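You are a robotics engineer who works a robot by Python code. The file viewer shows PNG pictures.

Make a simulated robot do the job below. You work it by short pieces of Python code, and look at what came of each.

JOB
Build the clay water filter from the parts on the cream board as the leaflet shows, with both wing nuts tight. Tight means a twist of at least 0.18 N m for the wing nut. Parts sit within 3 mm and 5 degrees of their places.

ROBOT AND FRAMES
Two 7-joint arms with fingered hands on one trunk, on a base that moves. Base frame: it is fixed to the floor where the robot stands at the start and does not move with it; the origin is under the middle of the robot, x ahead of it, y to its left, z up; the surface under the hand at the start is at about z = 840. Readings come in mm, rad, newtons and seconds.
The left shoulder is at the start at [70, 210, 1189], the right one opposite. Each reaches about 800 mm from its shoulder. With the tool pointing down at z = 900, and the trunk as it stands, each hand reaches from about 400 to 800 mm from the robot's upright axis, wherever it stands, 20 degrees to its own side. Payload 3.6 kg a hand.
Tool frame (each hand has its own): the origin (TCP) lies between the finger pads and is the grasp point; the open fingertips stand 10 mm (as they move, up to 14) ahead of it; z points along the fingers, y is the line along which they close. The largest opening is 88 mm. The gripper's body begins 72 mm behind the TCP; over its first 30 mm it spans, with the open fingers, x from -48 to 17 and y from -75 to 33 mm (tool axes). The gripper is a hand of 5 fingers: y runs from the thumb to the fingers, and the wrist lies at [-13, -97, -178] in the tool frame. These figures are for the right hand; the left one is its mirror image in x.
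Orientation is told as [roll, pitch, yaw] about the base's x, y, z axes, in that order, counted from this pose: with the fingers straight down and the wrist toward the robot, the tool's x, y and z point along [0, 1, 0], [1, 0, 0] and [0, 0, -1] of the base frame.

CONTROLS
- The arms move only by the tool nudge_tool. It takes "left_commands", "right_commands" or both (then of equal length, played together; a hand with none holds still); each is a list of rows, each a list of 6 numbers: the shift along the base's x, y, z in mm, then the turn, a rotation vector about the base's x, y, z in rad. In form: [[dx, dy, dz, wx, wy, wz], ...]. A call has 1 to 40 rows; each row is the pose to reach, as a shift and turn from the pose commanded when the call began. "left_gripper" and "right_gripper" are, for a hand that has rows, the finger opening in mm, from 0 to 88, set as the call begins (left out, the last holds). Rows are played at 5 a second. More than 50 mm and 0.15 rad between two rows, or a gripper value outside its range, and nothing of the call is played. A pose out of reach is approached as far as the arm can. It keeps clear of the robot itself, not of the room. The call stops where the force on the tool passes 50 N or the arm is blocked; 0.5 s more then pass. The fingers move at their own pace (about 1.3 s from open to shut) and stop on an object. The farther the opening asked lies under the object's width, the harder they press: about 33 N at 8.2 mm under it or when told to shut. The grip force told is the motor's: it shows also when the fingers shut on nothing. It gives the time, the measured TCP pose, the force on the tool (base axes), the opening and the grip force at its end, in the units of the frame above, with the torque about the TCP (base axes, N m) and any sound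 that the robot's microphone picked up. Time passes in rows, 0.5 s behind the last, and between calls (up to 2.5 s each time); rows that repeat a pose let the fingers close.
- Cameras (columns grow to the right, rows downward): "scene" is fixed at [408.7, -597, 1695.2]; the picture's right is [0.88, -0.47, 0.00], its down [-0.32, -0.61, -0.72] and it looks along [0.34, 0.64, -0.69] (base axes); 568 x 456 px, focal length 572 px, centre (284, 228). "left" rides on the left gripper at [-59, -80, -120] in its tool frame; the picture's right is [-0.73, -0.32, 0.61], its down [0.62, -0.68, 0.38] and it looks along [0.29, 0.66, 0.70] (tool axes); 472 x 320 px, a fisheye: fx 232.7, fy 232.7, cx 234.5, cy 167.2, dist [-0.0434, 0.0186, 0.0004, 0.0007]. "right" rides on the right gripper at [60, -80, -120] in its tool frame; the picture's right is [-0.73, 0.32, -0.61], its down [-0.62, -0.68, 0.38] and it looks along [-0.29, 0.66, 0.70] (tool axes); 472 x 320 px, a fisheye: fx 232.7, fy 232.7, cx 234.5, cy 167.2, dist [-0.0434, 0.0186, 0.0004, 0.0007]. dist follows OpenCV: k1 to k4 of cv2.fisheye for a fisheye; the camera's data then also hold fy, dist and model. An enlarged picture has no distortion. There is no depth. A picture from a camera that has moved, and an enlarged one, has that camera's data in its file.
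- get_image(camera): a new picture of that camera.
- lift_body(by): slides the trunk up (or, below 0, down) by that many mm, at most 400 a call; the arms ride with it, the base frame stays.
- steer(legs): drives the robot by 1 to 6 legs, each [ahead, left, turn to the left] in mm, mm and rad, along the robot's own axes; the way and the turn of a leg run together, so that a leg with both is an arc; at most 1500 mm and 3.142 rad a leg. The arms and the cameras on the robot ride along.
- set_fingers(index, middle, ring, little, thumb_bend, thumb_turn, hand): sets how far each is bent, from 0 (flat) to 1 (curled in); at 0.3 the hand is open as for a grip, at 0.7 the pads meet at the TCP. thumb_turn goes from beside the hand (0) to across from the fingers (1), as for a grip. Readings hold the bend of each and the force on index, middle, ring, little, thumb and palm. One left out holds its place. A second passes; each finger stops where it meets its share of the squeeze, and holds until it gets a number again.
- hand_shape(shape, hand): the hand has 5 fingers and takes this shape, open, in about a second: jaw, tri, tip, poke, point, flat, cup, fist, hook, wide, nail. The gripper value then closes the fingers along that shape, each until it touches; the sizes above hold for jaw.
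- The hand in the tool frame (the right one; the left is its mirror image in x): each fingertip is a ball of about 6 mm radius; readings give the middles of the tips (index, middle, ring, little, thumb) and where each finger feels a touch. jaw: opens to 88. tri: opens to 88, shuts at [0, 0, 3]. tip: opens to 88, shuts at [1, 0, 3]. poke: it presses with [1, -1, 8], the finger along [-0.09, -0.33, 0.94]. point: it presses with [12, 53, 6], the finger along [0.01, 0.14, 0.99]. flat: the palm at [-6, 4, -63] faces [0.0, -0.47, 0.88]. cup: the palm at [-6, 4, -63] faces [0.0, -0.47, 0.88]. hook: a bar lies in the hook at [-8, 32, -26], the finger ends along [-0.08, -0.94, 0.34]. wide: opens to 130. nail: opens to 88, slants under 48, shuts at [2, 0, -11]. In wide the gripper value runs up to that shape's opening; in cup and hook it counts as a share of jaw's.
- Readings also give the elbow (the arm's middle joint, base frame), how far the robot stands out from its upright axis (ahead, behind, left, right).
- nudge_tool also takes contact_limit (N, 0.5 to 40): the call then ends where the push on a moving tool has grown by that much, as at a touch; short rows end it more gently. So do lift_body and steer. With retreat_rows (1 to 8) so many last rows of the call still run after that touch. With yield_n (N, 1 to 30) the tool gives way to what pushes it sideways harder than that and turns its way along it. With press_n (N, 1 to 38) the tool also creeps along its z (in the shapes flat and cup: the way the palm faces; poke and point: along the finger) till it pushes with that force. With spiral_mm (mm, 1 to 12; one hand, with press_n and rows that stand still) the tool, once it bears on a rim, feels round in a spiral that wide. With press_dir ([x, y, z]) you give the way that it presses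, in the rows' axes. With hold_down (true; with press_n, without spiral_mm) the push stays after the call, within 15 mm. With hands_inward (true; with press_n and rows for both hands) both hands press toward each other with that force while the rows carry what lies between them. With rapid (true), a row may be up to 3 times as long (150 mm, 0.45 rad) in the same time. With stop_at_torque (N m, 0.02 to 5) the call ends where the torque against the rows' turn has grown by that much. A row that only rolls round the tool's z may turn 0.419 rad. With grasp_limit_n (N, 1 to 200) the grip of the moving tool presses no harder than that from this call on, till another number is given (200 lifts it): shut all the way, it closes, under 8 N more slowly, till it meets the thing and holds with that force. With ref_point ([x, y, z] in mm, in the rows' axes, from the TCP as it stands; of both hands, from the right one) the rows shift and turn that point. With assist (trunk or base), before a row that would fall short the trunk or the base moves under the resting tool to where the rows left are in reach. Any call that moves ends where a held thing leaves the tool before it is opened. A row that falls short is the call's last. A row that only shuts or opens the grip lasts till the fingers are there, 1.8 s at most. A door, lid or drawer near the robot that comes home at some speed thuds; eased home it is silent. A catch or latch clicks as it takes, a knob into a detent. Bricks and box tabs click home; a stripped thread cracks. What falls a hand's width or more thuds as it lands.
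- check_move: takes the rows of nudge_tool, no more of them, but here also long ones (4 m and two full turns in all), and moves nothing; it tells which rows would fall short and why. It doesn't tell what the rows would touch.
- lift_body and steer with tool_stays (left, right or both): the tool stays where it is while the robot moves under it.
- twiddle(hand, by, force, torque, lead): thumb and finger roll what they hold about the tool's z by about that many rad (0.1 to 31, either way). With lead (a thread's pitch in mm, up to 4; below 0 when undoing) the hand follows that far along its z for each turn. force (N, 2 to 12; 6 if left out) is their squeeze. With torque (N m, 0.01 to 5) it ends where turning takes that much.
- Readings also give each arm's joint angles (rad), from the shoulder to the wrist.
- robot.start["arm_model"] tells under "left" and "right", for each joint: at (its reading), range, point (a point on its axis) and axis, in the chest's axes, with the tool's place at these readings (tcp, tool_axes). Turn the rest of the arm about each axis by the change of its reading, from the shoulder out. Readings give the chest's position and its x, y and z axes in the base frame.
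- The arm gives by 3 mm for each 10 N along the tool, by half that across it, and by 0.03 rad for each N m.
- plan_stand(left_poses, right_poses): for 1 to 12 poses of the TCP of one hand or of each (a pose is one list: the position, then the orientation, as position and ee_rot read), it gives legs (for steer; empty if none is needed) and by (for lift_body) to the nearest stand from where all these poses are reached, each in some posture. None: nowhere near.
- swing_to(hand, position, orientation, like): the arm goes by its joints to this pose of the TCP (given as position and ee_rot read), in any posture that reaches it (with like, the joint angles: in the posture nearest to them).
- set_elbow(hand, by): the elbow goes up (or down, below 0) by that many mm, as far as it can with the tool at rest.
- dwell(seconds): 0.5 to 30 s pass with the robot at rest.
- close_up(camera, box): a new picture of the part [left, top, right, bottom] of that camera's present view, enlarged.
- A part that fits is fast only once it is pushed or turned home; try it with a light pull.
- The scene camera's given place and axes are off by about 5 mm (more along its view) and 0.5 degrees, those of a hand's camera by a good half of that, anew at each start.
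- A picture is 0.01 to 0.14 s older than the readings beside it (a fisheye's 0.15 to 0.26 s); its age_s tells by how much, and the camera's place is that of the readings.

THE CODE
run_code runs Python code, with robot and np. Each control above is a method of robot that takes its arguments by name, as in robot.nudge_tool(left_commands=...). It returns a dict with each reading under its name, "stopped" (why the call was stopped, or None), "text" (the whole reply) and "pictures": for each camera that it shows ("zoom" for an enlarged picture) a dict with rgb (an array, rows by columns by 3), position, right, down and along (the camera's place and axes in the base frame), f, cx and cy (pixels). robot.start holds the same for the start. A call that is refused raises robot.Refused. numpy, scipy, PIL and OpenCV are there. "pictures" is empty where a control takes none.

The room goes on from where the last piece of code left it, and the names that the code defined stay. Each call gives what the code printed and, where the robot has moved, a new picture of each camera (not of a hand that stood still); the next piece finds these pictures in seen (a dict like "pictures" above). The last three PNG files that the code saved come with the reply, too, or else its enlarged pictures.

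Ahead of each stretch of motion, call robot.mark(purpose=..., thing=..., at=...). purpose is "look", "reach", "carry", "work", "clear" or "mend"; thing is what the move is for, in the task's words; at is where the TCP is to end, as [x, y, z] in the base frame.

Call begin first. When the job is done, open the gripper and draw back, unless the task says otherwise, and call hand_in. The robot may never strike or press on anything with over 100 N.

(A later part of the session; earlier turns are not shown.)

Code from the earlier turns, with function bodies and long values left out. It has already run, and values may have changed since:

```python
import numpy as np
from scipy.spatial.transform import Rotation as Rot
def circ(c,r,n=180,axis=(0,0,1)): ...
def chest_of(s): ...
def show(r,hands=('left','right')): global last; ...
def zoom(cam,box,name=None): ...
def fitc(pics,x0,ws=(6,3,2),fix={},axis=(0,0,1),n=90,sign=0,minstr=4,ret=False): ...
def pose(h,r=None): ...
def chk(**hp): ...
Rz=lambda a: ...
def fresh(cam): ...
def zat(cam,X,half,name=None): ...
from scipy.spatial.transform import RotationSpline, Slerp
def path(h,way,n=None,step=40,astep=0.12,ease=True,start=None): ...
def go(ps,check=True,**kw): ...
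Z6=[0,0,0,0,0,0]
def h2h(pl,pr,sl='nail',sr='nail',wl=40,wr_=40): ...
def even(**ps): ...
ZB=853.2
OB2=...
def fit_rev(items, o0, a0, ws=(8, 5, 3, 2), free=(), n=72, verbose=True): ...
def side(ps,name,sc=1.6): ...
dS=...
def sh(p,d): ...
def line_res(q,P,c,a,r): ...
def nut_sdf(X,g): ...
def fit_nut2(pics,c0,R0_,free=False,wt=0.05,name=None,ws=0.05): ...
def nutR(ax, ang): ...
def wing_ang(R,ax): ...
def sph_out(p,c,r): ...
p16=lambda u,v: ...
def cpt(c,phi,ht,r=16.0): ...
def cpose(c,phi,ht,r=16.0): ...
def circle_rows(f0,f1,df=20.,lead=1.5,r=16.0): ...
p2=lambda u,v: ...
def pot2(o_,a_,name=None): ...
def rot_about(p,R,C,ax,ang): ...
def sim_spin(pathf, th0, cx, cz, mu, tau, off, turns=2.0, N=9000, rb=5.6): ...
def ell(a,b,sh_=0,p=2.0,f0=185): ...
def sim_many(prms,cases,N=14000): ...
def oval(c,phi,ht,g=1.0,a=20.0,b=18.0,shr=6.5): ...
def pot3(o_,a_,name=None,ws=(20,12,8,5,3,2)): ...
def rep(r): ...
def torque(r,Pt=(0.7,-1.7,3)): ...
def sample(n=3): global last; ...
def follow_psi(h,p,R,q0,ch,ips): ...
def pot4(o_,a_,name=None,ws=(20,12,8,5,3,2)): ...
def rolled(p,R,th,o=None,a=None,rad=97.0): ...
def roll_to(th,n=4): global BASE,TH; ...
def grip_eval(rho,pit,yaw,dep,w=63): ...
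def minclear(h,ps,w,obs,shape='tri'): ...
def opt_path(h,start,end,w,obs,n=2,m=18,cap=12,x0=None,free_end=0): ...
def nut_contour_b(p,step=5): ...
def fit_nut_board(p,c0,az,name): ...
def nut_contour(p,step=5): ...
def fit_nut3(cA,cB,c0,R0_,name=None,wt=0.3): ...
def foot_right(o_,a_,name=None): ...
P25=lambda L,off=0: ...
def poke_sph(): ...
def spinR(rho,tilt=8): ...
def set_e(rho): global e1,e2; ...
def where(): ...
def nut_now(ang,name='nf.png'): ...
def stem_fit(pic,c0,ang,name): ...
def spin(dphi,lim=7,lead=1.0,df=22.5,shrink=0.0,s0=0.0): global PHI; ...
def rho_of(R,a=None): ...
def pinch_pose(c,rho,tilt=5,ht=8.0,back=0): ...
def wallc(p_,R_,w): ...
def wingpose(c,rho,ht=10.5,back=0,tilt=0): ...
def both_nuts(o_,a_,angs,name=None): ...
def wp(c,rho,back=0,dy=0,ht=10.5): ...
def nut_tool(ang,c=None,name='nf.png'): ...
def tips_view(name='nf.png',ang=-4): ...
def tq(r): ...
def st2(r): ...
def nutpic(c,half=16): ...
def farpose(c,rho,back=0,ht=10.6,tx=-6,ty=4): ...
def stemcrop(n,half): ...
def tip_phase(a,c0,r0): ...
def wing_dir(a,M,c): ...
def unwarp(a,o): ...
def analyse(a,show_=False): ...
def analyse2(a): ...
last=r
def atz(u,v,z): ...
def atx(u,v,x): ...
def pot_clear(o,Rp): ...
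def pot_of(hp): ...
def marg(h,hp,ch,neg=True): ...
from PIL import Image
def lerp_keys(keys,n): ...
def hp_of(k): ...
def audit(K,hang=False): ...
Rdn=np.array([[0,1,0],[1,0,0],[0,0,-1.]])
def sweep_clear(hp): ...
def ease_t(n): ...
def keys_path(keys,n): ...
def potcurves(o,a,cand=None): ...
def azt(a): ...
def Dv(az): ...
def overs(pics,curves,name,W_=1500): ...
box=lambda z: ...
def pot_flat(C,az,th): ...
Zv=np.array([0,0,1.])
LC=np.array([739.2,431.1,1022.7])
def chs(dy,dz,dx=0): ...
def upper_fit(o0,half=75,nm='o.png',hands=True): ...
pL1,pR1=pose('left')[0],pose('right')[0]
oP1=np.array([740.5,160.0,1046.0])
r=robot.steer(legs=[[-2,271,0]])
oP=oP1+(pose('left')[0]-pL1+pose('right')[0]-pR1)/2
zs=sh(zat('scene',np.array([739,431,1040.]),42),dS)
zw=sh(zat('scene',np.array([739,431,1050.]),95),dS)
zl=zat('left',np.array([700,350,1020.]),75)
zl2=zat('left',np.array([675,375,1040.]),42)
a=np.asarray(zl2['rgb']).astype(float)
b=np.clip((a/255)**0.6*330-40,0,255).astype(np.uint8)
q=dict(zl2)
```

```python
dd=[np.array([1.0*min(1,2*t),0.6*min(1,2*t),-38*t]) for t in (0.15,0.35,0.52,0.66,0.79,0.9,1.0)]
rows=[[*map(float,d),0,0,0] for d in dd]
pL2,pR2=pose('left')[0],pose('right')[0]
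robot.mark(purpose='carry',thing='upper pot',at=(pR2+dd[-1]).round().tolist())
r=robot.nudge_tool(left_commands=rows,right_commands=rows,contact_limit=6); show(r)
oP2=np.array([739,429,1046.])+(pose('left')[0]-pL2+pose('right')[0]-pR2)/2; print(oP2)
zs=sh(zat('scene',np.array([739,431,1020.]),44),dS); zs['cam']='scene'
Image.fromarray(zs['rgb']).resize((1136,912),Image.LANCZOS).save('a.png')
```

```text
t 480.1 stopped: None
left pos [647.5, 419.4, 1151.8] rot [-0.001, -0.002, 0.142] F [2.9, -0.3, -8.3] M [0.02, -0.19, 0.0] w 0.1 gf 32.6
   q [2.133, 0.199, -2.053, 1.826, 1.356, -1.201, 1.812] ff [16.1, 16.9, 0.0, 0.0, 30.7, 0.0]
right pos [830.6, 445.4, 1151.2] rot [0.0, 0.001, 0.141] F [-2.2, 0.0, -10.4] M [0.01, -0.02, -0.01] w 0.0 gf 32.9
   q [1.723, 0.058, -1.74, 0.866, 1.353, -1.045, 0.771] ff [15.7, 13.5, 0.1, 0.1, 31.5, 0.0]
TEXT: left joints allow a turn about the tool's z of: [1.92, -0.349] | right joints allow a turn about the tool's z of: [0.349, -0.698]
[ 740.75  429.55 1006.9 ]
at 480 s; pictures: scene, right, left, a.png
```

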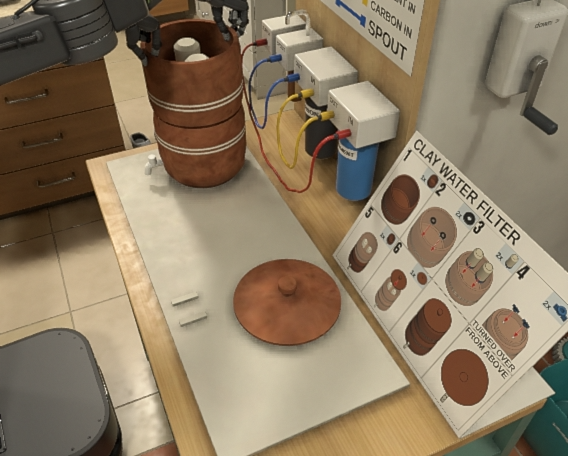

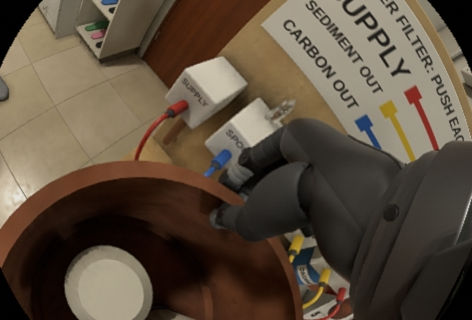

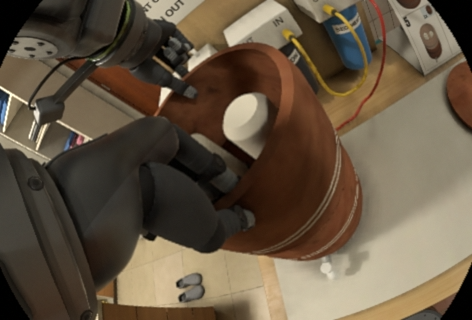

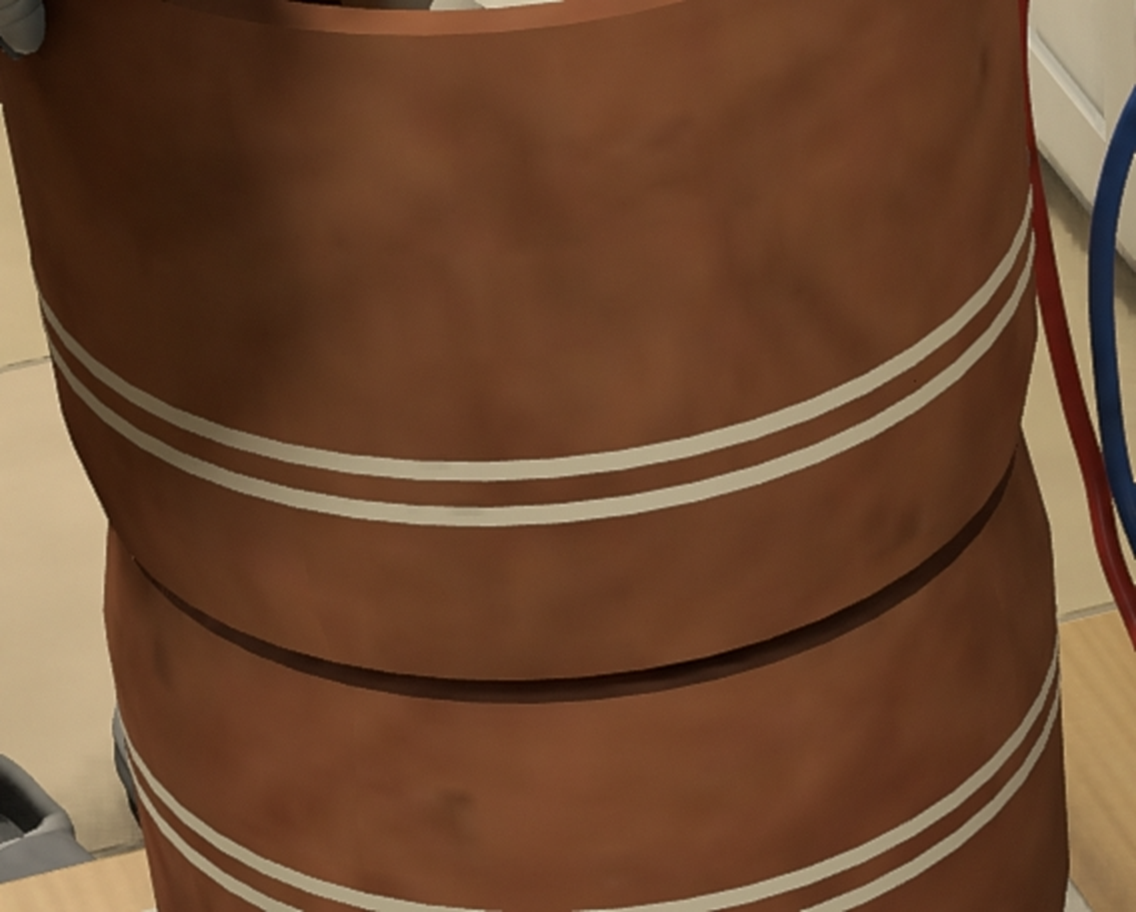

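```python
print('lower',fitc([zs],[740.6,429.2,1022.7,93.5],ws=(3,2),fix={2:1022.7,3:93.5},n=180))
for z_ in (1027.5,1029,1030.5):
    print('upper shoulder z',z_,fitc([zs],[739.5,429-(z_-1029)*1.6,z_,96.2],ws=(4,3,2),fix={2:z_,3:96.2},n=180),fitc([zs],[739.5,429-(z_-1029)*1.6,z_,96.2],ws=(4,3,2),fix={2:z_},n=180))
zw=sh(zat('scene',np.array([739,431,1100.]),70),dS); zw['cam']='scene'
print('rim',fit_rev([[86.4,159.5,[zw]],[95.4,159.5,[zw]]],oP2,Zv,ws=(6,4,2),n=144)[:2])
for z_ in (1165,1166.5,1168): print(z_,fitc([zw],[740,429,z_,86.4],ws=(6,4,2),fix={2:z_,3:86.4},n=180))
zl2=zat('left',np.array([675,375,1020.]),42); zl2['cam']='left'
a=np.asarray(zl2['rgb']).astype(float); q=dict(zl2); q['rgb']=np.clip((a/255)**0.6*330-40,0,255).astype(np.uint8); q.pop('_g',None)
overs([q],[circ([739.2,431.1,1029],96.2,120),circ(LC,93.5,120)],'o.png',1100)
pl=fresh('left'); pr_=fresh('right')
for nm,p_,sg in (('left',pl,-1),('right',pr_,1)):
    o2,a2,_=fit_rev([[86.4,159.5,[p_]],[95.4,159.5,[p_]]],oP2+[0,2,0],Zv,ws=(6,4,2),verbose=False); rim=o2+159.5*a2
    c0=rim+sg*37*Dv(87)-[0,0,21]; x,info=fitc([p_],[*c0,18.05],ws=(6,3,2),fix={2:c0[2]}); v=sg*(x[:2]-(rim-21*a2)[:2]); print(nm,rim,azt(a2),x,info,'cand az',np.degrees(np.arctan2(v[1],v[0])),np.hypot(*v))
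```

```text
lower (array([ 740.67,  429.33, 1022.7 ,   93.5 ]), [(80, 0.05)])
upper shoulder z 1027.5 (array([ 740.97,  433.39, 1027.5 ,   96.2 ]), [(85, 0.08)]) (array([ 740.95,  433.09, 1027.5 ,   95.97]), [(85, 0.07)])
upper shoulder z 1029 (array([ 740.31,  431.32, 1029.  ,   96.2 ]), [(85, 0.1)]) (array([ 740.19,  430.8 , 1029.  ,   95.78]), [(85, 0.07)])
upper shoulder z 1030.5 (array([ 739.54,  429.24, 1030.5 ,   96.2 ]), [(83, 0.1)]) (array([ 739.46,  428.46, 1030.5 ,   95.57]), [(83, 0.07)])
rh [[86.4, 159.5], [95.4, 159.5]] [(0, 126, 0.09), (1, 105, 0.12)]
rim (array([ 739.93,  428.35, 1008.26]), array([-0.01,  0.  ,  1.  ]))
1165 (array([ 740.87,  434.26, 1165.  ,   86.4 ]), [(154, 0.22)])
1166.5 (array([ 739.8,  431.4, 1166.5,   86.4]), [(156, 0.24)])
1168 (array([ 738.83,  428.62, 1168.  ,   86.4 ]), [(156, 0.21)])
left [ 740.44  431.67 1167.79] (152.5, 0.5) [ 739.95  395.76 1146.79   18.45] [(78, 0.07)] cand az 88.93305407395238 35.82078307305642
right [ 739.71  432.25 1165.64] (166.2, 1.2) [ 744.02  469.26 1144.64   18.04] [(69, 0.03)] cand az 83.99915180542587 37.32298934269914
at 480 s; pictures: o.png
```

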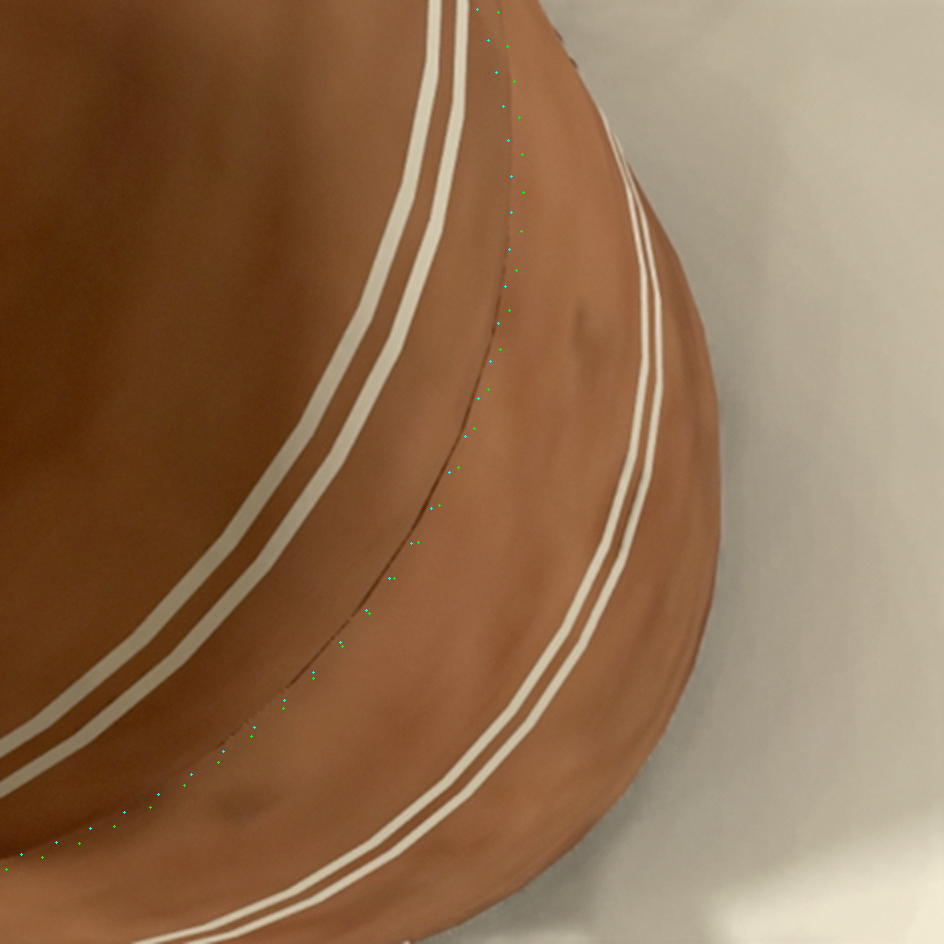

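```python
rows=[[0.3,-0.6,-z,0,0,0] for z in (3,5.5,7.5,9.3,11.0)]
robot.mark(purpose='carry',thing='upper pot',at=(pose('right')[0]+[0,0,-9]).round().tolist())
r=robot.nudge_tool(left_commands=rows,right_commands=rows,contact_limit=10); show(r)
zs=sh(zat('scene',np.array([739,431,1020.]),44),dS); zs['cam']='scene'
print('upper shoulder',fitc([zs],[740.6,429.3,1022.7,95.8],ws=(4,3,2),fix={2:1022.7,3:95.8},n=180))
Image.fromarray(zs['rgb']).resize((1136,912),Image.LANCZOS).save('a.png')
```

```text
t 482.0 stopped: stopped in row 5 (left hand): the force on the tool changed by as much as was asked; the commanded pose now lies on the row's line, as far along as the tool got
left pos [647.2, 418.0, 1146.7] rot [0.001, -0.003, 0.142] F [2.6, 0.8, -1.7] M [0.09, -0.23, 0.04] w 0.1 gf 33.1
   q [2.117, 0.195, -2.056, 1.82, 1.34, -1.199, 1.819] ff [10.8, 18.1, 0.1, 0.1, 26.7, 0.0]
right pos [830.1, 444.4, 1146.5] rot [0.001, -0.007, 0.139] F [-1.2, -0.4, -2.3] M [0.01, -0.12, -0.08] w 0.0 gf 33.0
   q [1.712, 0.061, -1.742, 0.871, 1.335, -1.035, 0.785] ff [13.1, 13.1, 0.1, 0.0, 27.2, 0.0]
TEXT: left joints allow a turn about the tool's z of: [1.92, -0.349] | right joints allow a turn about the tool's z of: [0.349, -0.698] | stopped in row 5 (left hand): the force on the tool changed by as much as was asked; the commanded pose now lies on the row's line, as far along as the tool got
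upper shoulder (array([ 739.46,  429.6 , 1022.7 ,   95.8 ]), [(46, 0.09)])
at 482 s; pictures: scene, right, left, a.png
```

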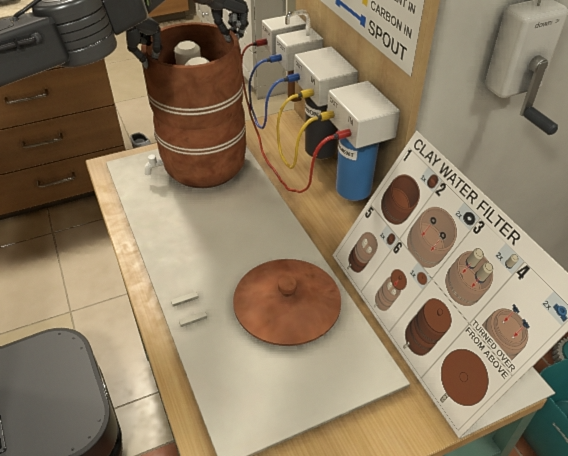

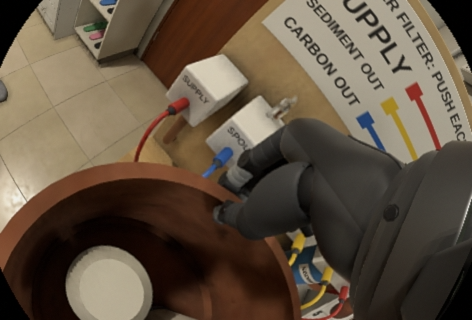

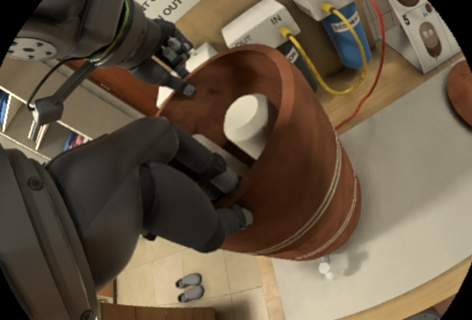

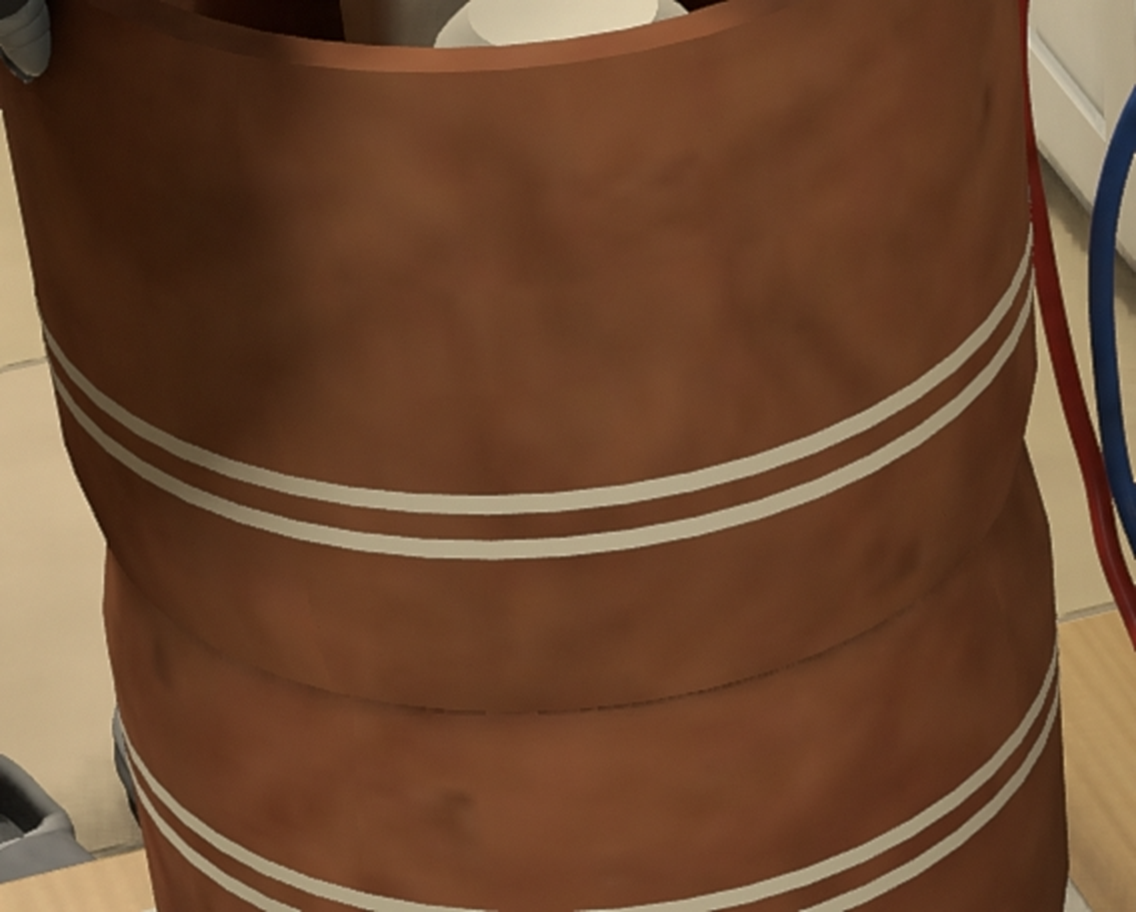

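```python
zd=sh(zat('scene',np.array([719.7,-18,880.]),48),dS); zd['cam']='scene'
zk=sh(zat('scene',np.array([719.7,-18,900.]),16),dS); zk['cam']='scene'
for z_ in (864,866,868): print('edge',fitc([zd],[721,-19,z_,98],ws=(6,4,2),fix={2:z_},n=180))
for z_ in (912,915,918): print('knob top',fitc([zk],[721,-19,z_,15],ws=(14,8,4,2),fix={2:z_},n=90,minstr=2))
side([zd,zk],'a.png',1.5)
```

```text
edge (array([722.91, -16.6 , 864.  ,  98.9 ]), [(156, 0.05)])
edge (array([722.16, -18.  , 866.  ,  98.66]), [(156, 0.05)])
edge (array([721.4 , -19.41, 868.  ,  98.42]), [(156, 0.05)])
knob top (array([721.4 , -19.76, 912.  ,  16.87]), [(77, 0.11)])
knob top (array([720.24, -21.98, 915.  ,  16.82]), [(74, 0.09)])
knob top (array([719.  , -24.22, 918.  ,  16.74]), [(77, 0.11)])
at 482 s; pictures: a.png
```

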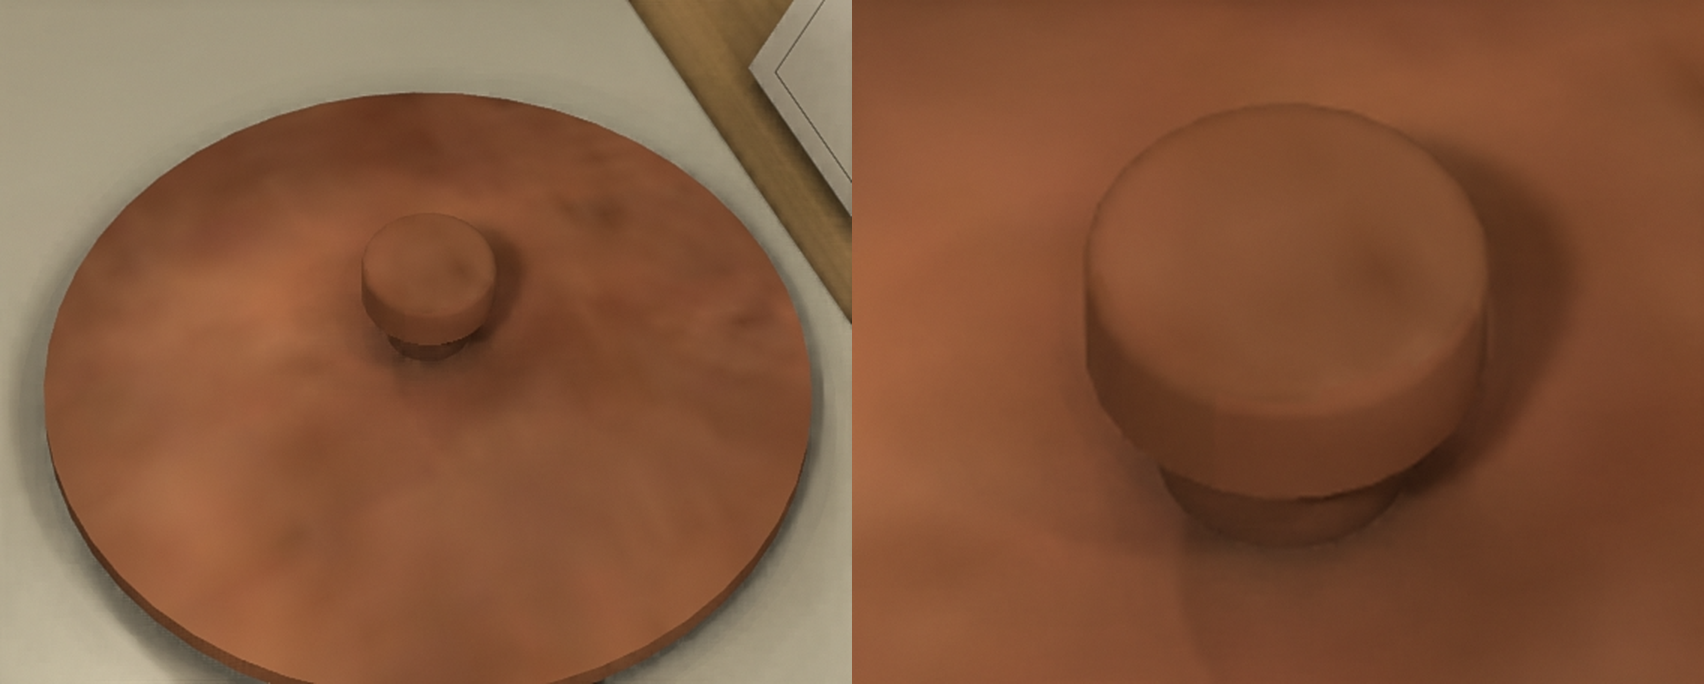

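```python
ch=chest_of(last); pLn,RLn=pose('left'); pRn,RRn=pose('right')
def cyl(c,r,z0,z1):
    def f(X):
        a=np.hypot(X[:,0]-c[0],X[:,1]-c[1])-r; b=np.maximum(X[:,2]-z1,z0-X[:,2])
        return np.where((a>0)&(b>0),np.hypot(a,b),np.maximum(a,b))
    return f
obs=dict(OB2); obs['stack']=cyl((739.5,430.5),101,853,1161); obs.pop('back')
obs['hoses']=lambda X:np.maximum(878-X[:,0],X[:,2]-1110); obs['leaflet']=lambda X:np.maximum(850+0.55*np.maximum(X[:,2]-850,0)*0-X[:,0],X[:,1]-120)
YK=-12; RK=Rz(YK)@Rdn; hovK=np.array([721.5,-18.5,945.])
s4=Slerp([0,1],Rot.from_matrix([RRn,RK]))
wayR=[(pRn+[0,0,30],RRn),(pRn+[-14,-45,54],s4(0.05).as_matrix()),(np.array([765,270,1185.]),s4(0.3).as_matrix()),(np.array([730,70,1060.]),s4(0.8).as_matrix()),(hovK,RK)]
psR=[(pRn,RRn),(pRn+[0,0,8],RRn)]+path('right',wayR,step=42,start=(pRn+[0,0,8],RRn)); psR+=[psR[-1]]
restL=np.array([550,520,1205.])
wayL=[(pLn+[0,0,32],RLn),(pLn+[-25,18,52],RLn),(restL,Rz(-10)@RLn)]
psL=[(pLn,RLn),(pLn+[0,0,8],RLn)]+path('left',wayL,step=26,start=(pLn+[0,0,8],RLn))
E=even(left=psL,right=psR); print(len(psR),list(obs))
print(np.round([p for p,_ in psR]).tolist())
print(minclear('right',psR,54,obs).round().astype(int)); print(minclear('left',psL,34,obs).round().astype(int)[-3])
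print('h2h',h2h(E['left'],E['right'],'tri','tri',34,54)); print([round(float(marg('right',hp,ch)),2) for hp in psR],[round(float(marg('left',hp,ch)),2) for hp in psL])
c=chk(**E)
```

```text
20 ['lower', 'lid', 'tap', 'bars', 'board', 'stack', 'hoses', 'leaflet']
[[830.0, 444.0, 1146.0], [830.0, 444.0, 1154.0], [830.0, 444.0, 1176.0], [821.0, 416.0, 1198.0], [809.0, 380.0, 1200.0], [793.0, 344.0, 1197.0], [778.0, 309.0, 1192.0], [766.0, 273.0, 1186.0], [757.0, 236.0, 1175.0], [750.0, 202.0, 1159.0], [744.0, 169.0, 1139.0], [739.0, 137.0, 1117.0], [735.0, 107.0, 1093.0], [731.0, 78.0, 1068.0], [728.0, 51.0, 1041.0], [725.0, 26.0, 1011.0], [723.0, 3.0, 980.0], [722.0, -12.0, 957.0], [722.0, -19.0, 945.0], [722.0, -19.0, 945.0]]
[[115 123 144 165 167 163 161 166 174 183 195 211 231 244 248 253 260 267 271 271]
 [452 457 470 463 439 413 387 362 336 307 271 234 197 161 125  90  56  34  23  23]
 [261 267 285 301 301 301 303 310 318 326 335 345 357 369 370 371 373 375 376 376]
 [491 496 508 500 474 446 418 391 364 336 307 279 252 227 202 176 151 136 130 130]
 [283 291 312 334 337 334 329 322 312 296 276 254 230 204 177 148 116  93  82  82]
 [-25 -17   5  26  29  26  29  55  85 118 133 141 154 172 194 217 238 251 257 257]
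 [ 27  35  56  78  80  77  72  72  77  75  81  86  90  94  97 100 102 103 103 103]
 [243 243 243 216 181 148 115 101  68  62  53  58  62  66  69  72  74  75  75  75]]
[-24 -16  -4  17  27  31  40  53  69  81  87]
h2h [56, 56, 63, 64, 57, 64, 92, 132, 178, 219, 254, 280, 307, 335, 364, 391, 417, 435, 444, 444]
[0.44, 0.43, 0.42, 0.46, 0.47, 0.48, 0.45, 0.47, 0.44, 0.47, 0.45, 0.49, 0.53, 0.54, 0.58, 0.64, 0.73, 0.79, 0.82, 0.82] [0.34, 0.34, 0.35, 0.37, 0.36, 0.37, 0.35, 0.34, 0.26, 0.2, 0.18]
every row is in reach
left fingertips at the last pose, as now bent (base frame): [[553.0, 511.0, 1199.0], [556.0, 525.0, 1197.0], [547.0, 540.0, 1258.0], [546.0, 552.0, 1262.0], [545.0, 519.0, 1203.0]]
right fingertips at the last pose, as now bent (base frame): [[726.0, -13.0, 939.0], [724.0, -28.0, 940.0], [711.0, -38.0, 998.0], [708.0, -49.0, 1002.0], [716.0, -19.0, 942.0]]
at 482 s; pictures: scene
```

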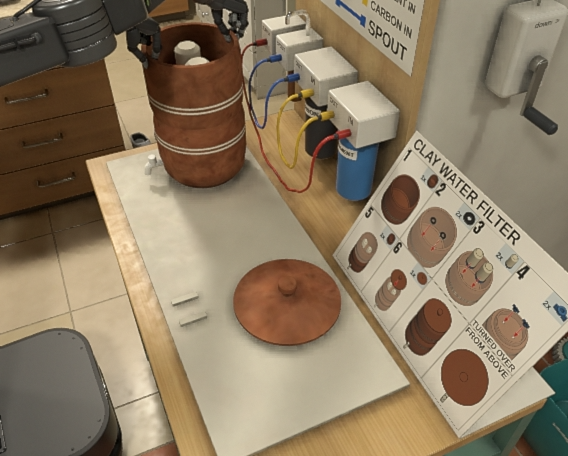

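```python
up=[Z6]+[[0,0,z,0,0,0] for z in (8,26,46)]
robot.mark(purpose='clear',thing='upper pot',at=(pRn+[0,0,46]).round().tolist())
r=robot.nudge_tool(left_commands=up,right_commands=up,left_gripper=34,right_gripper=54); show(r)
if r['stopped'] is None and r['left_gripper_width']>25 and r['right_gripper_width']>40:
    pLn,RLn=pose('left'); pRn,RRn=pose('right')
    wayR=[(pRn+[-18,-60,8],s4(0.08).as_matrix()),(np.array([765,270,1185.]),s4(0.3).as_matrix()),(np.array([730,70,1060.]),s4(0.8).as_matrix()),(hovK,RK)]
    psR=path('right',wayR,step=42); psR+=[psR[-1]]
    psL=path('left',[(pLn+[-30,20,9],RLn),(restL,Rz(-5)@RLn)],step=26)
    robot.mark(purpose='reach',thing='lid',at=hovK.tolist())
    r=go(even(left=psL,right=psR))
```

```text
t 486.1 stopped: None
left pos [646.2, 416.1, 1190.7] rot [0.001, -0.002, 0.142] F [0.1, 0.4, -1.0] M [0.03, -0.04, -0.03] w 34.8 gf 0.1
   q [2.169, 0.215, -1.988, 1.782, 1.429, -1.251, 1.723] ff [0.0, 0.1, 0.0, 0.0, 0.0, 0.0]
right pos [827.3, 443.8, 1190.2] rot [0.0, -0.005, 0.139] F [-0.2, -0.3, -0.5] M [0.01, -0.02, 0.05] w 53.7 gf 0.1
   q [1.766, 0.049, -1.686, 0.831, 1.37, -1.108, 0.721] ff [0.0, 0.1, 0.0, 0.1, 0.1, 0.0]
TEXT: left joints allow a turn about the tool's z of: [1.92, -0.175] | right joints allow a turn about the tool's z of: [0.175, -0.698]
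t 490.8 stopped: None
left pos [551.0, 519.8, 1204.8] rot [-0.009, -0.003, 0.054] F [0.4, 0.3, 0.1] M [0.0, 0.02, 0.0] w 34.8 gf 0.1
   q [2.416, 0.609, -2.087, 2.332, 1.408, -1.199, 1.765] ff [0.1, 0.0, 0.1, 0.1, 0.0, 0.0]
right pos [723.7, -18.0, 945.0] rot [0.002, 0.003, -0.205] F [-0.6, 0.7, 0.1] M [-0.02, 0.02, 0.0] w 53.7 gf 0.1
   q [1.424, 1.073, -1.923, 1.288, 1.154, -0.539, 0.764] ff [0.0, 0.0, 0.0, 0.1, 0.1, 0.0]
TEXT: left joints allow a turn about the tool's z of: [2.618, -1.571] | right joints allow a turn about the tool's z of: [1.745, 0.0]
at 491 s; pictures: scene, right, left
```

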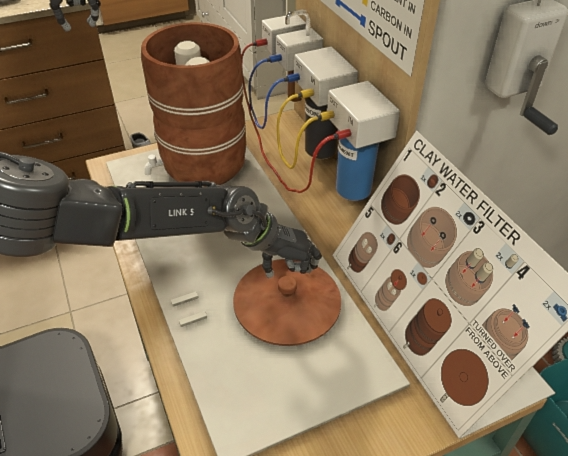

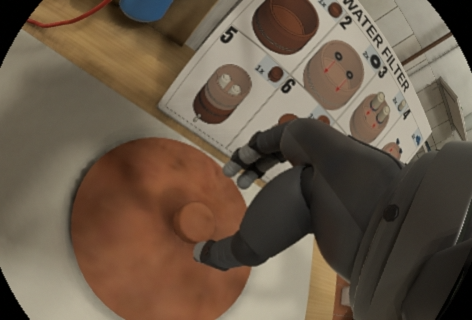

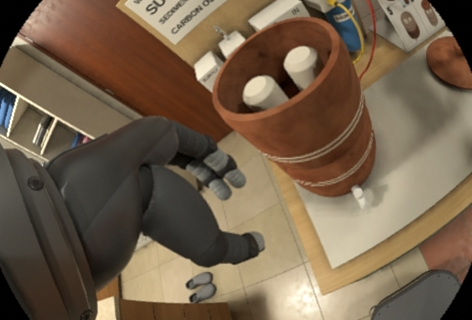

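```python
pr_=fresh('right'); pl=fresh('left')
zk=sh(zat('scene',np.array([719.7,-18,900.]),16),dS); zk['cam']='scene'
zd=sh(zat('scene',np.array([719.7,-18,875.]),50),dS); zd['cam']='scene'
zr=zat('right',np.array([722,-18,905.]),40); zr['cam']='right'
print('edge right',fitc([pr_],[721.5,-18,866,98.6],ws=(6,4,2),fix={3:98.6},n=180),' both',fitc([pr_,zd],[721.5,-18,866,98.6],ws=(6,4,2),n=180))
xk,info=fitc([zr,zk],[722,-18,910,16.9],ws=(14,8,4,2),n=90,minstr=2); print('knob',xk,info, fitc([zr],xk,ws=(8,4,2),fix={3:16.9},minstr=2))
zs=sh(zat('scene',np.array([739,431,1020.]),44),dS); zs['cam']='scene'
zw=sh(zat('scene',np.array([739,431,1140.]),46),dS); zw['cam']='scene'
print('seat',fitc([zs],[740.6,429.3,1022.7,95.8],ws=(4,3,2),fix={2:1022.7,3:95.8},n=180))
print('rim scene',fit_rev([[86.4,0,[zw]],[95.4,0,[zw]]],np.array([739.5,429.6,1160.5]),Zv,ws=(6,4,2),n=144)[:2])
print('rim left',fit_rev([[86.4,0,[pl]],[95.4,0,[pl]]],np.array([739.5,430.6,1160.5]),Zv,ws=(4,3,2),n=144)[:2])
RIM,aR,_=fit_rev([[86.4,0,[pl,zw]],[95.4,0,[pl,zw]]],np.array([739.5,430.,1160.5]),Zv,ws=(4,3,2),n=144); print('rim both',RIM,azt(aR))
cs=[fitc([pl,zw],[*(RIM+sg*37*Dv(86.5)-[0,0,21]),18.05],ws=(4,3,2))[0] for sg in (1,-1)]; v=cs[0]-cs[1]; print(cs,np.degrees(np.arctan2(v[1],v[0])))
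overs([zr,zk],[circ(xk[:3],xk[3],60)],'o.png',1500)
zf=zoom('right',[180,0,360,150]) ; Image.fromarray(np.asarray(zf['rgb'])).resize((900,750),Image.LANCZOS).save('a.png')
```

```text
edge right (array([722.29, -15.76, 866.48,  98.6 ]), [(110, 0.13)])  both (array([722.75, -16.84, 864.63,  98.99]), [(120, 0.56), (157, 0.14)])
knob [722.7  -17.46 908.82  16.87] [(72, 0.09), (59, 0.09)] (array([722.84, -17.6 , 908.5 ,  16.9 ]), [(73, 0.1)])
seat (array([ 739.77,  429.53, 1022.7 ,   95.8 ]), [(47, 0.11)])
rh [[86.4, 0.0], [95.4, 0.0]] [(0, 144, 0.03), (1, 142, 0.03)]
rim scene (array([ 739.37,  427.91, 1160.82]), array([0., 0., 1.]))
rh [[86.4, 0.0], [95.4, 0.0]] [(0, 114, 0.17), (1, 127, 0.22)]
rim left (array([ 739.7 ,  431.89, 1161.22]), array([ 0., -0.,  1.]))
rh [[86.4, 0.0], [95.4, 0.0]] [(0, 117, 1.13), (0, 144, 0.07), (1, 132, 0.86), (1, 141, 0.08)]
rim both [ 740.34  430.49 1159.54] (-51.6, 0.1)
[array([ 747.07,  469.54, 1138.34,   18.45]), array([ 740.21,  395.16, 1139.49,   18.33])] 84.73377939248167
at 491 s; pictures: o.png, a.png
```

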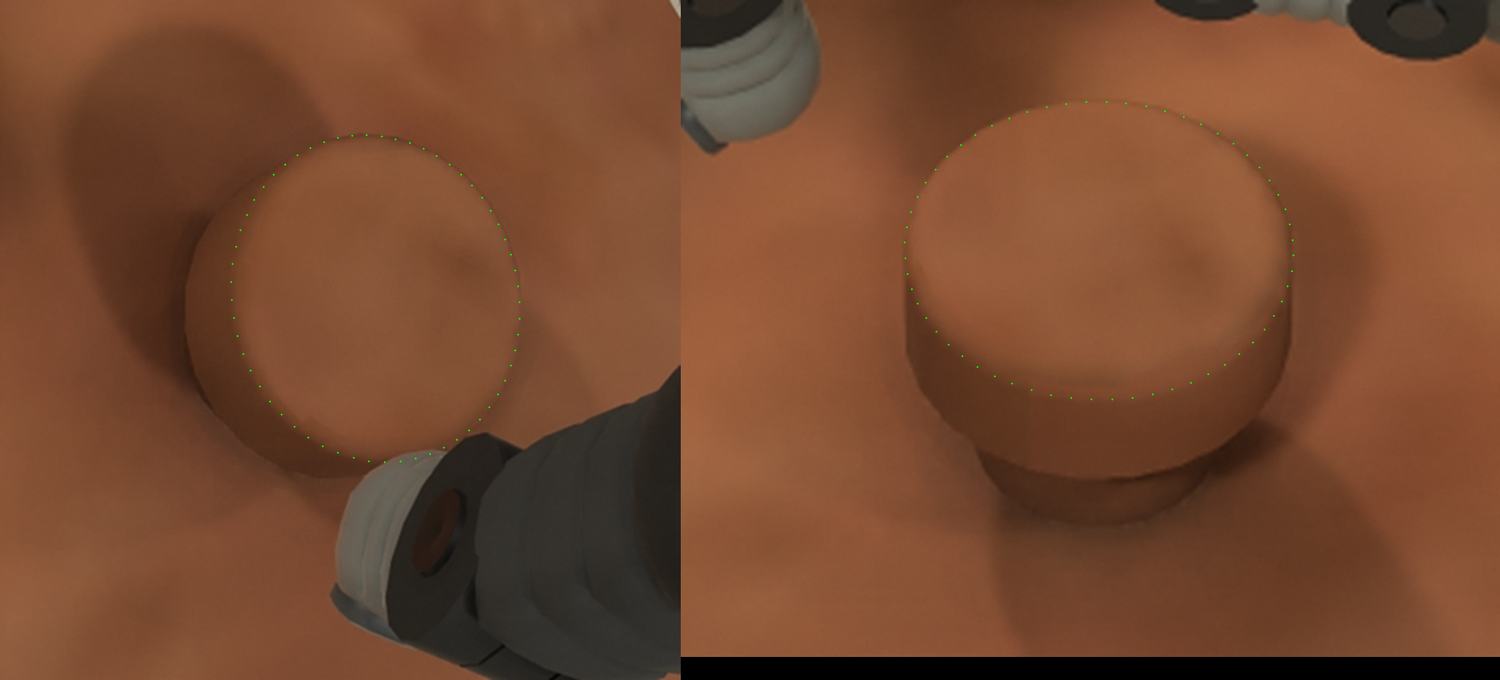

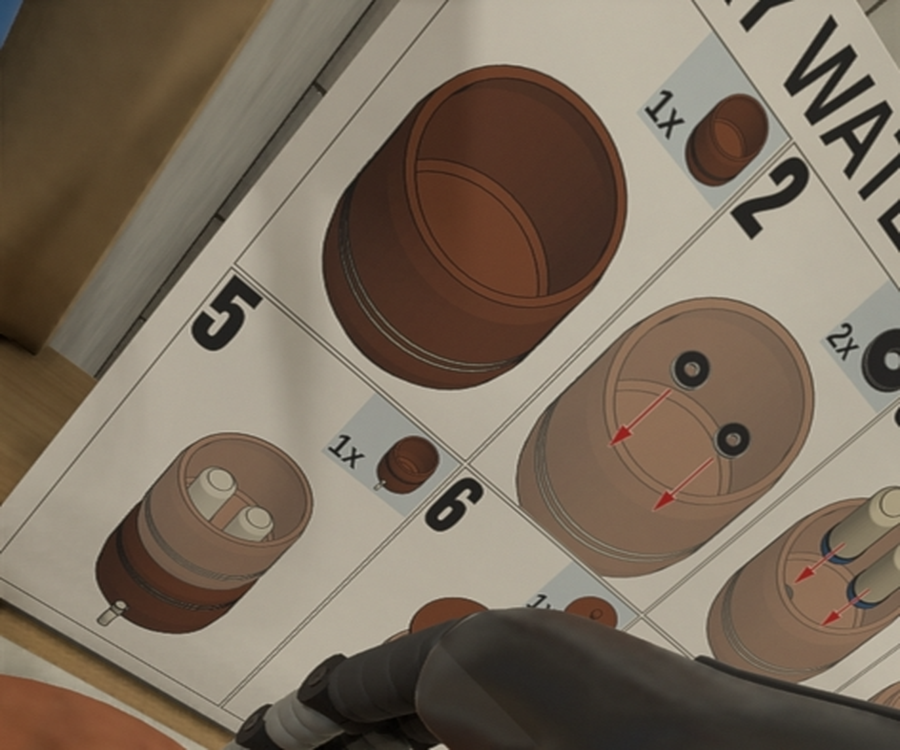

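```python
pRn,RRn=pose('right'); tg=np.array([722.7,-17.5,903.8]); d=tg-pRn
rows=[[*map(float,d*[min(1,2*t),min(1,2*t),t]),0,0,0] for t in (0.25,0.58,0.85,1.0)]
robot.mark(purpose='reach',thing='lid',at=tg.tolist())
r=robot.nudge_tool(right_commands=rows); show(r,['right'])
if r['stopped'] is None and max(r['right_finger forces'])<1.5 and np.linalg.norm(r['right_contact_force'])<4 and np.linalg.norm(pose('right')[0]-tg)<3.5:
    r=robot.nudge_tool(right_commands=[Z6],right_gripper=0,grasp_limit_n=22); show(r,['right'])
    print(r['right_fingertips'],r['right_touch'],r['right_bend'])
    zk=sh(zat('scene',np.array([722,-18,905.]),26),dS); zr=zat('right',np.array([722,-18,905.]),55); side([zk,zr],'a.png',1.3)
```

```text
t 492.2 stopped: None
right pos [720.5, -17.0, 903.7] rot [0.002, 0.003, -0.205] F [-0.5, -0.6, 0.8] M [-0.02, -0.01, -0.02] w 53.7 gf 0.2
   q [1.318, 1.016, -1.916, 1.199, 1.112, -0.45, 0.812] ff [0.0, 0.0, 0.0, 0.0, 0.0, 0.0]
TEXT: right joints allow a turn about the tool's z of: [1.571, 0.0]
t 493.8 stopped: None
right pos [720.7, -17.0, 903.6] rot [0.002, 0.003, -0.205] F [0.6, -0.9, -0.1] M [0.01, -0.05, 0.0] w 26.8 gf 21.7
   q [1.318, 1.016, -1.916, 1.199, 1.11, -0.45, 0.812] ff [8.9, 9.6, 0.1, 0.1, 17.3, 0.0]
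TEXT: right joints allow a turn about the tool's z of: [1.571, 0.0]
[[7.2, 18.4, 3.2], [-6.7, 19.0, 3.4], [-21.0, -6.6, -47.9], [-29.7, -6.5, -53.8], [0.5, -20.8, 1.7]] [[5.7, 15.9, 4.4], [-5.3, 15.0, 4.6], None, None, [0.0, -17.1, 1.3]] [0.59, 0.58, 0.96, 0.98, 0.56, 1.0]
at 494 s; pictures: scene, right, a.png
```

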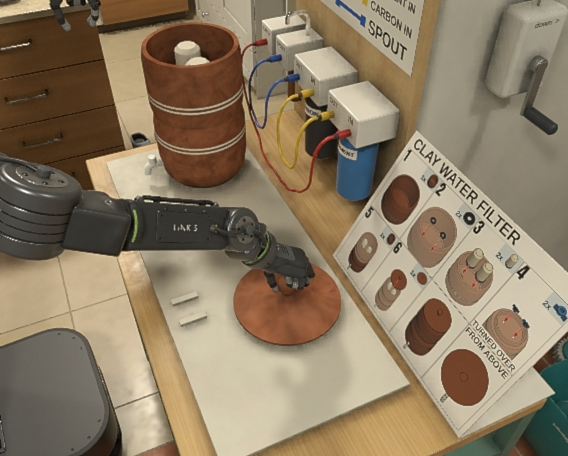

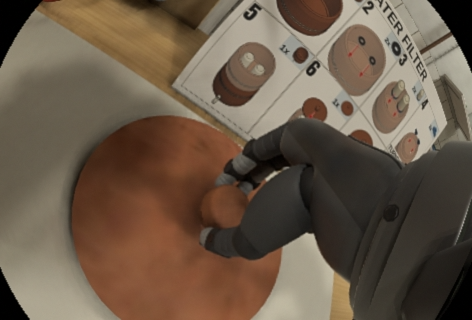

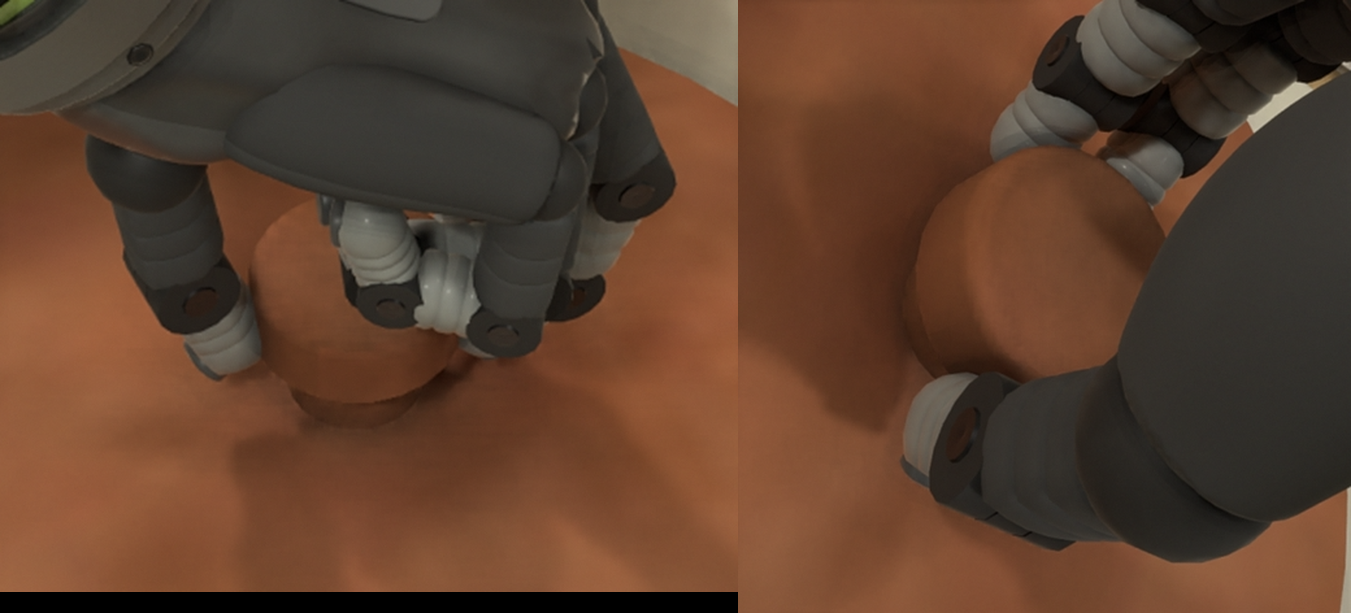

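```python
pl=fresh('left'); zc=zat('left',RIM-[0,0,20],62); zc['cam']='left'; zt=zat('left',np.array([621.7,437.3,915]),30); zt['cam']='left'
zw=sh(zat('scene',np.array([739,431,1140.]),46),dS); zw['cam']='scene'; zts=sh(zat('scene',np.array([621.7,437.3,915]),18),dS); zts['cam']='scene'
for nm,p_ in (('left',zc),('scene',zw)):
    cs=[fitc([p_],[*(RIM+sg*37*Dv(86.5)-[0,0,21]),18.05],ws=(12,6,3,2),fix={2:1139.3,3:18.1}) for sg in (1,-1)]; v=cs[0][0]-cs[1][0]; print(nm,cs,'az %.1f'%np.degrees(np.arctan2(v[1],v[0])))
for nm,p_,c_ in (('left',zt,(739.5,431.5)),('scene',zts,(740.6,429.3))):
    x,info=fitc([p_],[621.7,437.3,918.6,7],ws=(14,8,4,2),fix={2:918.6},minstr=2); print(nm,x,info,'tap az %.1f'%np.degrees(np.arctan2(x[1]-c_[1],x[0]-c_[0])))
side([zc,zt,zts],'a.png',1.0)
ch=chest_of(last); pRn,RRn=pose('right'); pK0=pRn.copy()
hovL=np.array([739.6,430.5,1160.3+(pRn[2]-ZB)+17])+np.r_[pRn[:2]-[722.7,-17.5],0]*0.5
for yw in (-12,0,10,20): print(yw,round(marg('right',(hovL,Rz(yw)@Rdn),ch),2),h2h([pose('left')],[(hovL,Rz(yw)@Rdn)],'tri','tri',34,30))
```

```text
left [(array([ 743.54,  469.26, 1139.3 ,   18.1 ]), [(88, 0.11)]), (array([ 738.57,  395.08, 1139.3 ,   18.1 ]), [(88, 0.11)])] az 86.2
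scene [(array([ 743.74,  466.71, 1139.3 ,   18.1 ]), [(87, 0.07)]), (array([ 738.77,  392.49, 1139.3 ,   18.1 ]), [(61, 0.09)])] az 86.2
left [621.7  437.69 918.6    8.51] [(85, 0.13)] tap az 177.0
scene [622.67 435.41 918.6    8.27] [(80, 0.09)] tap az 177.0
-12 0.32 [91]
0 0.4 [82]
10 0.45 [79]
20 0.49 [82]
at 494 s; pictures: a.png
```

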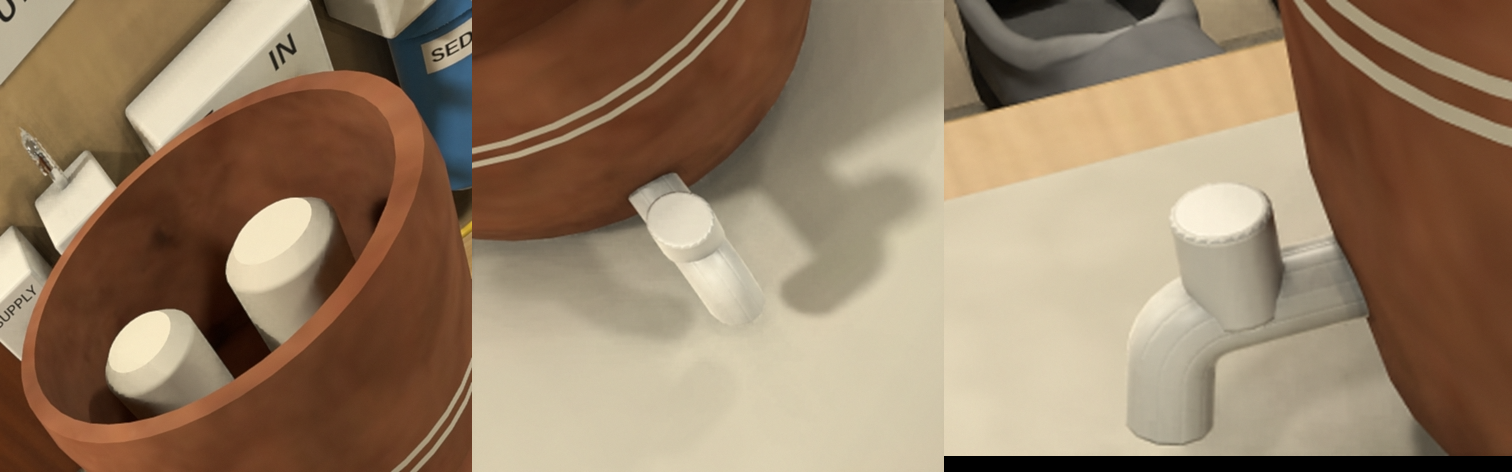

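```python
RH=Rz(2)@Rz(11.75)@RRn; s5=Slerp([0,1],Rot.from_matrix([RRn,RH]))
st=(pRn+[0,0,5],RRn)
way=[(pRn+[0,3,40],RRn),(np.array([725,50,1080.]),s5(0.25).as_matrix()),(np.array([732,165,1218.]),s5(0.55).as_matrix()),(np.array([737,310,1246.]),s5(0.85).as_matrix()),(hovL,RH)]
ps=[st]+path('right',way,step=30,start=st); ps+=[ps[-1]]
hb=pRn[2]-ZB
for p,R in ps:
    dxy=np.hypot(p[0]-739.5,p[1]-430.5)-200; dz=p[2]-hb-1160.5
    print(p.round(),'clear',round(max(dxy,dz)),'mg %.2f'%marg('right',(p,R),ch))
robot.mark(purpose='carry',thing='lid',at=hovL.round().tolist())
r=go({'right':ps}); print(r['right_fingertips'],r['right_touch'])
```

```text
[721. -17. 909.] clear 248 mg 0.88
[721. -16. 924.] clear 247 mg 0.85
[721. -13. 952.] clear 243 mg 0.81
[721.  -5. 980.] clear 236 mg 0.74
[ 722.    6. 1006.] clear 224 mg 0.67
[ 723.   20. 1030.] clear 211 mg 0.62
[ 724.   34. 1055.] clear 196 mg 0.58
[ 725.   49. 1079.] clear 181 mg 0.53
[ 726.   64. 1103.] clear 167 mg 0.49
[ 727.   79. 1127.] clear 152 mg 0.46
[ 728.   94. 1151.] clear 136 mg 0.45
[ 729.  111. 1174.] clear 120 mg 0.43
[ 730.  130. 1195.] clear 100 mg 0.39
[ 731.  153. 1212.] clear 78 mg 0.38
[ 733.  179. 1223.] clear 52 mg 0.39
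[ 734.  206. 1231.] clear 25 mg 0.37
[ 735.  233. 1237.] clear 27 mg 0.39
[ 736.  261. 1242.] clear 31 mg 0.37
[ 737.  289. 1245.] clear 34 mg 0.40
[ 737.  318. 1246.] clear 35 mg 0.38
[ 738.  346. 1244.] clear 33 mg 0.41
[ 738.  374. 1241.] clear 30 mg 0.39
[ 738.  402. 1235.] clear 25 mg 0.41
[ 739.  421. 1230.] clear 20 mg 0.42
[ 739.  431. 1228.] clear 17 mg 0.42
[ 739.  431. 1228.] clear 17 mg 0.42
t 500.2 stopped: None
right pos [739.4, 431.9, 1227.2] rot [-0.001, 0.0, 0.032] F [-0.5, -0.5, -4.9] M [-0.01, 0.02, 0.02] w 21.0 gf 22.0
   q [1.998, 0.26, -1.819, 1.407, 1.408, -1.222, 1.169] ff [10.8, 11.2, 0.1, 0.1, 19.9, 0.0]
TEXT: right joints allow a turn about the tool's z of: [0.873, -1.571]
[[10.0, 17.0, 3.2], [-7.0, 17.8, 4.1], [-20.6, -4.9, -55.3], [-31.7, -3.9, -58.5], [1.3, -20.0, 2.0]] [[6.4, 14.8, 3.6], [-5.9, 16.9, 4.8], None, None, [1.1, -16.5, 3.4]]
at 500 s; pictures: scene, right
```

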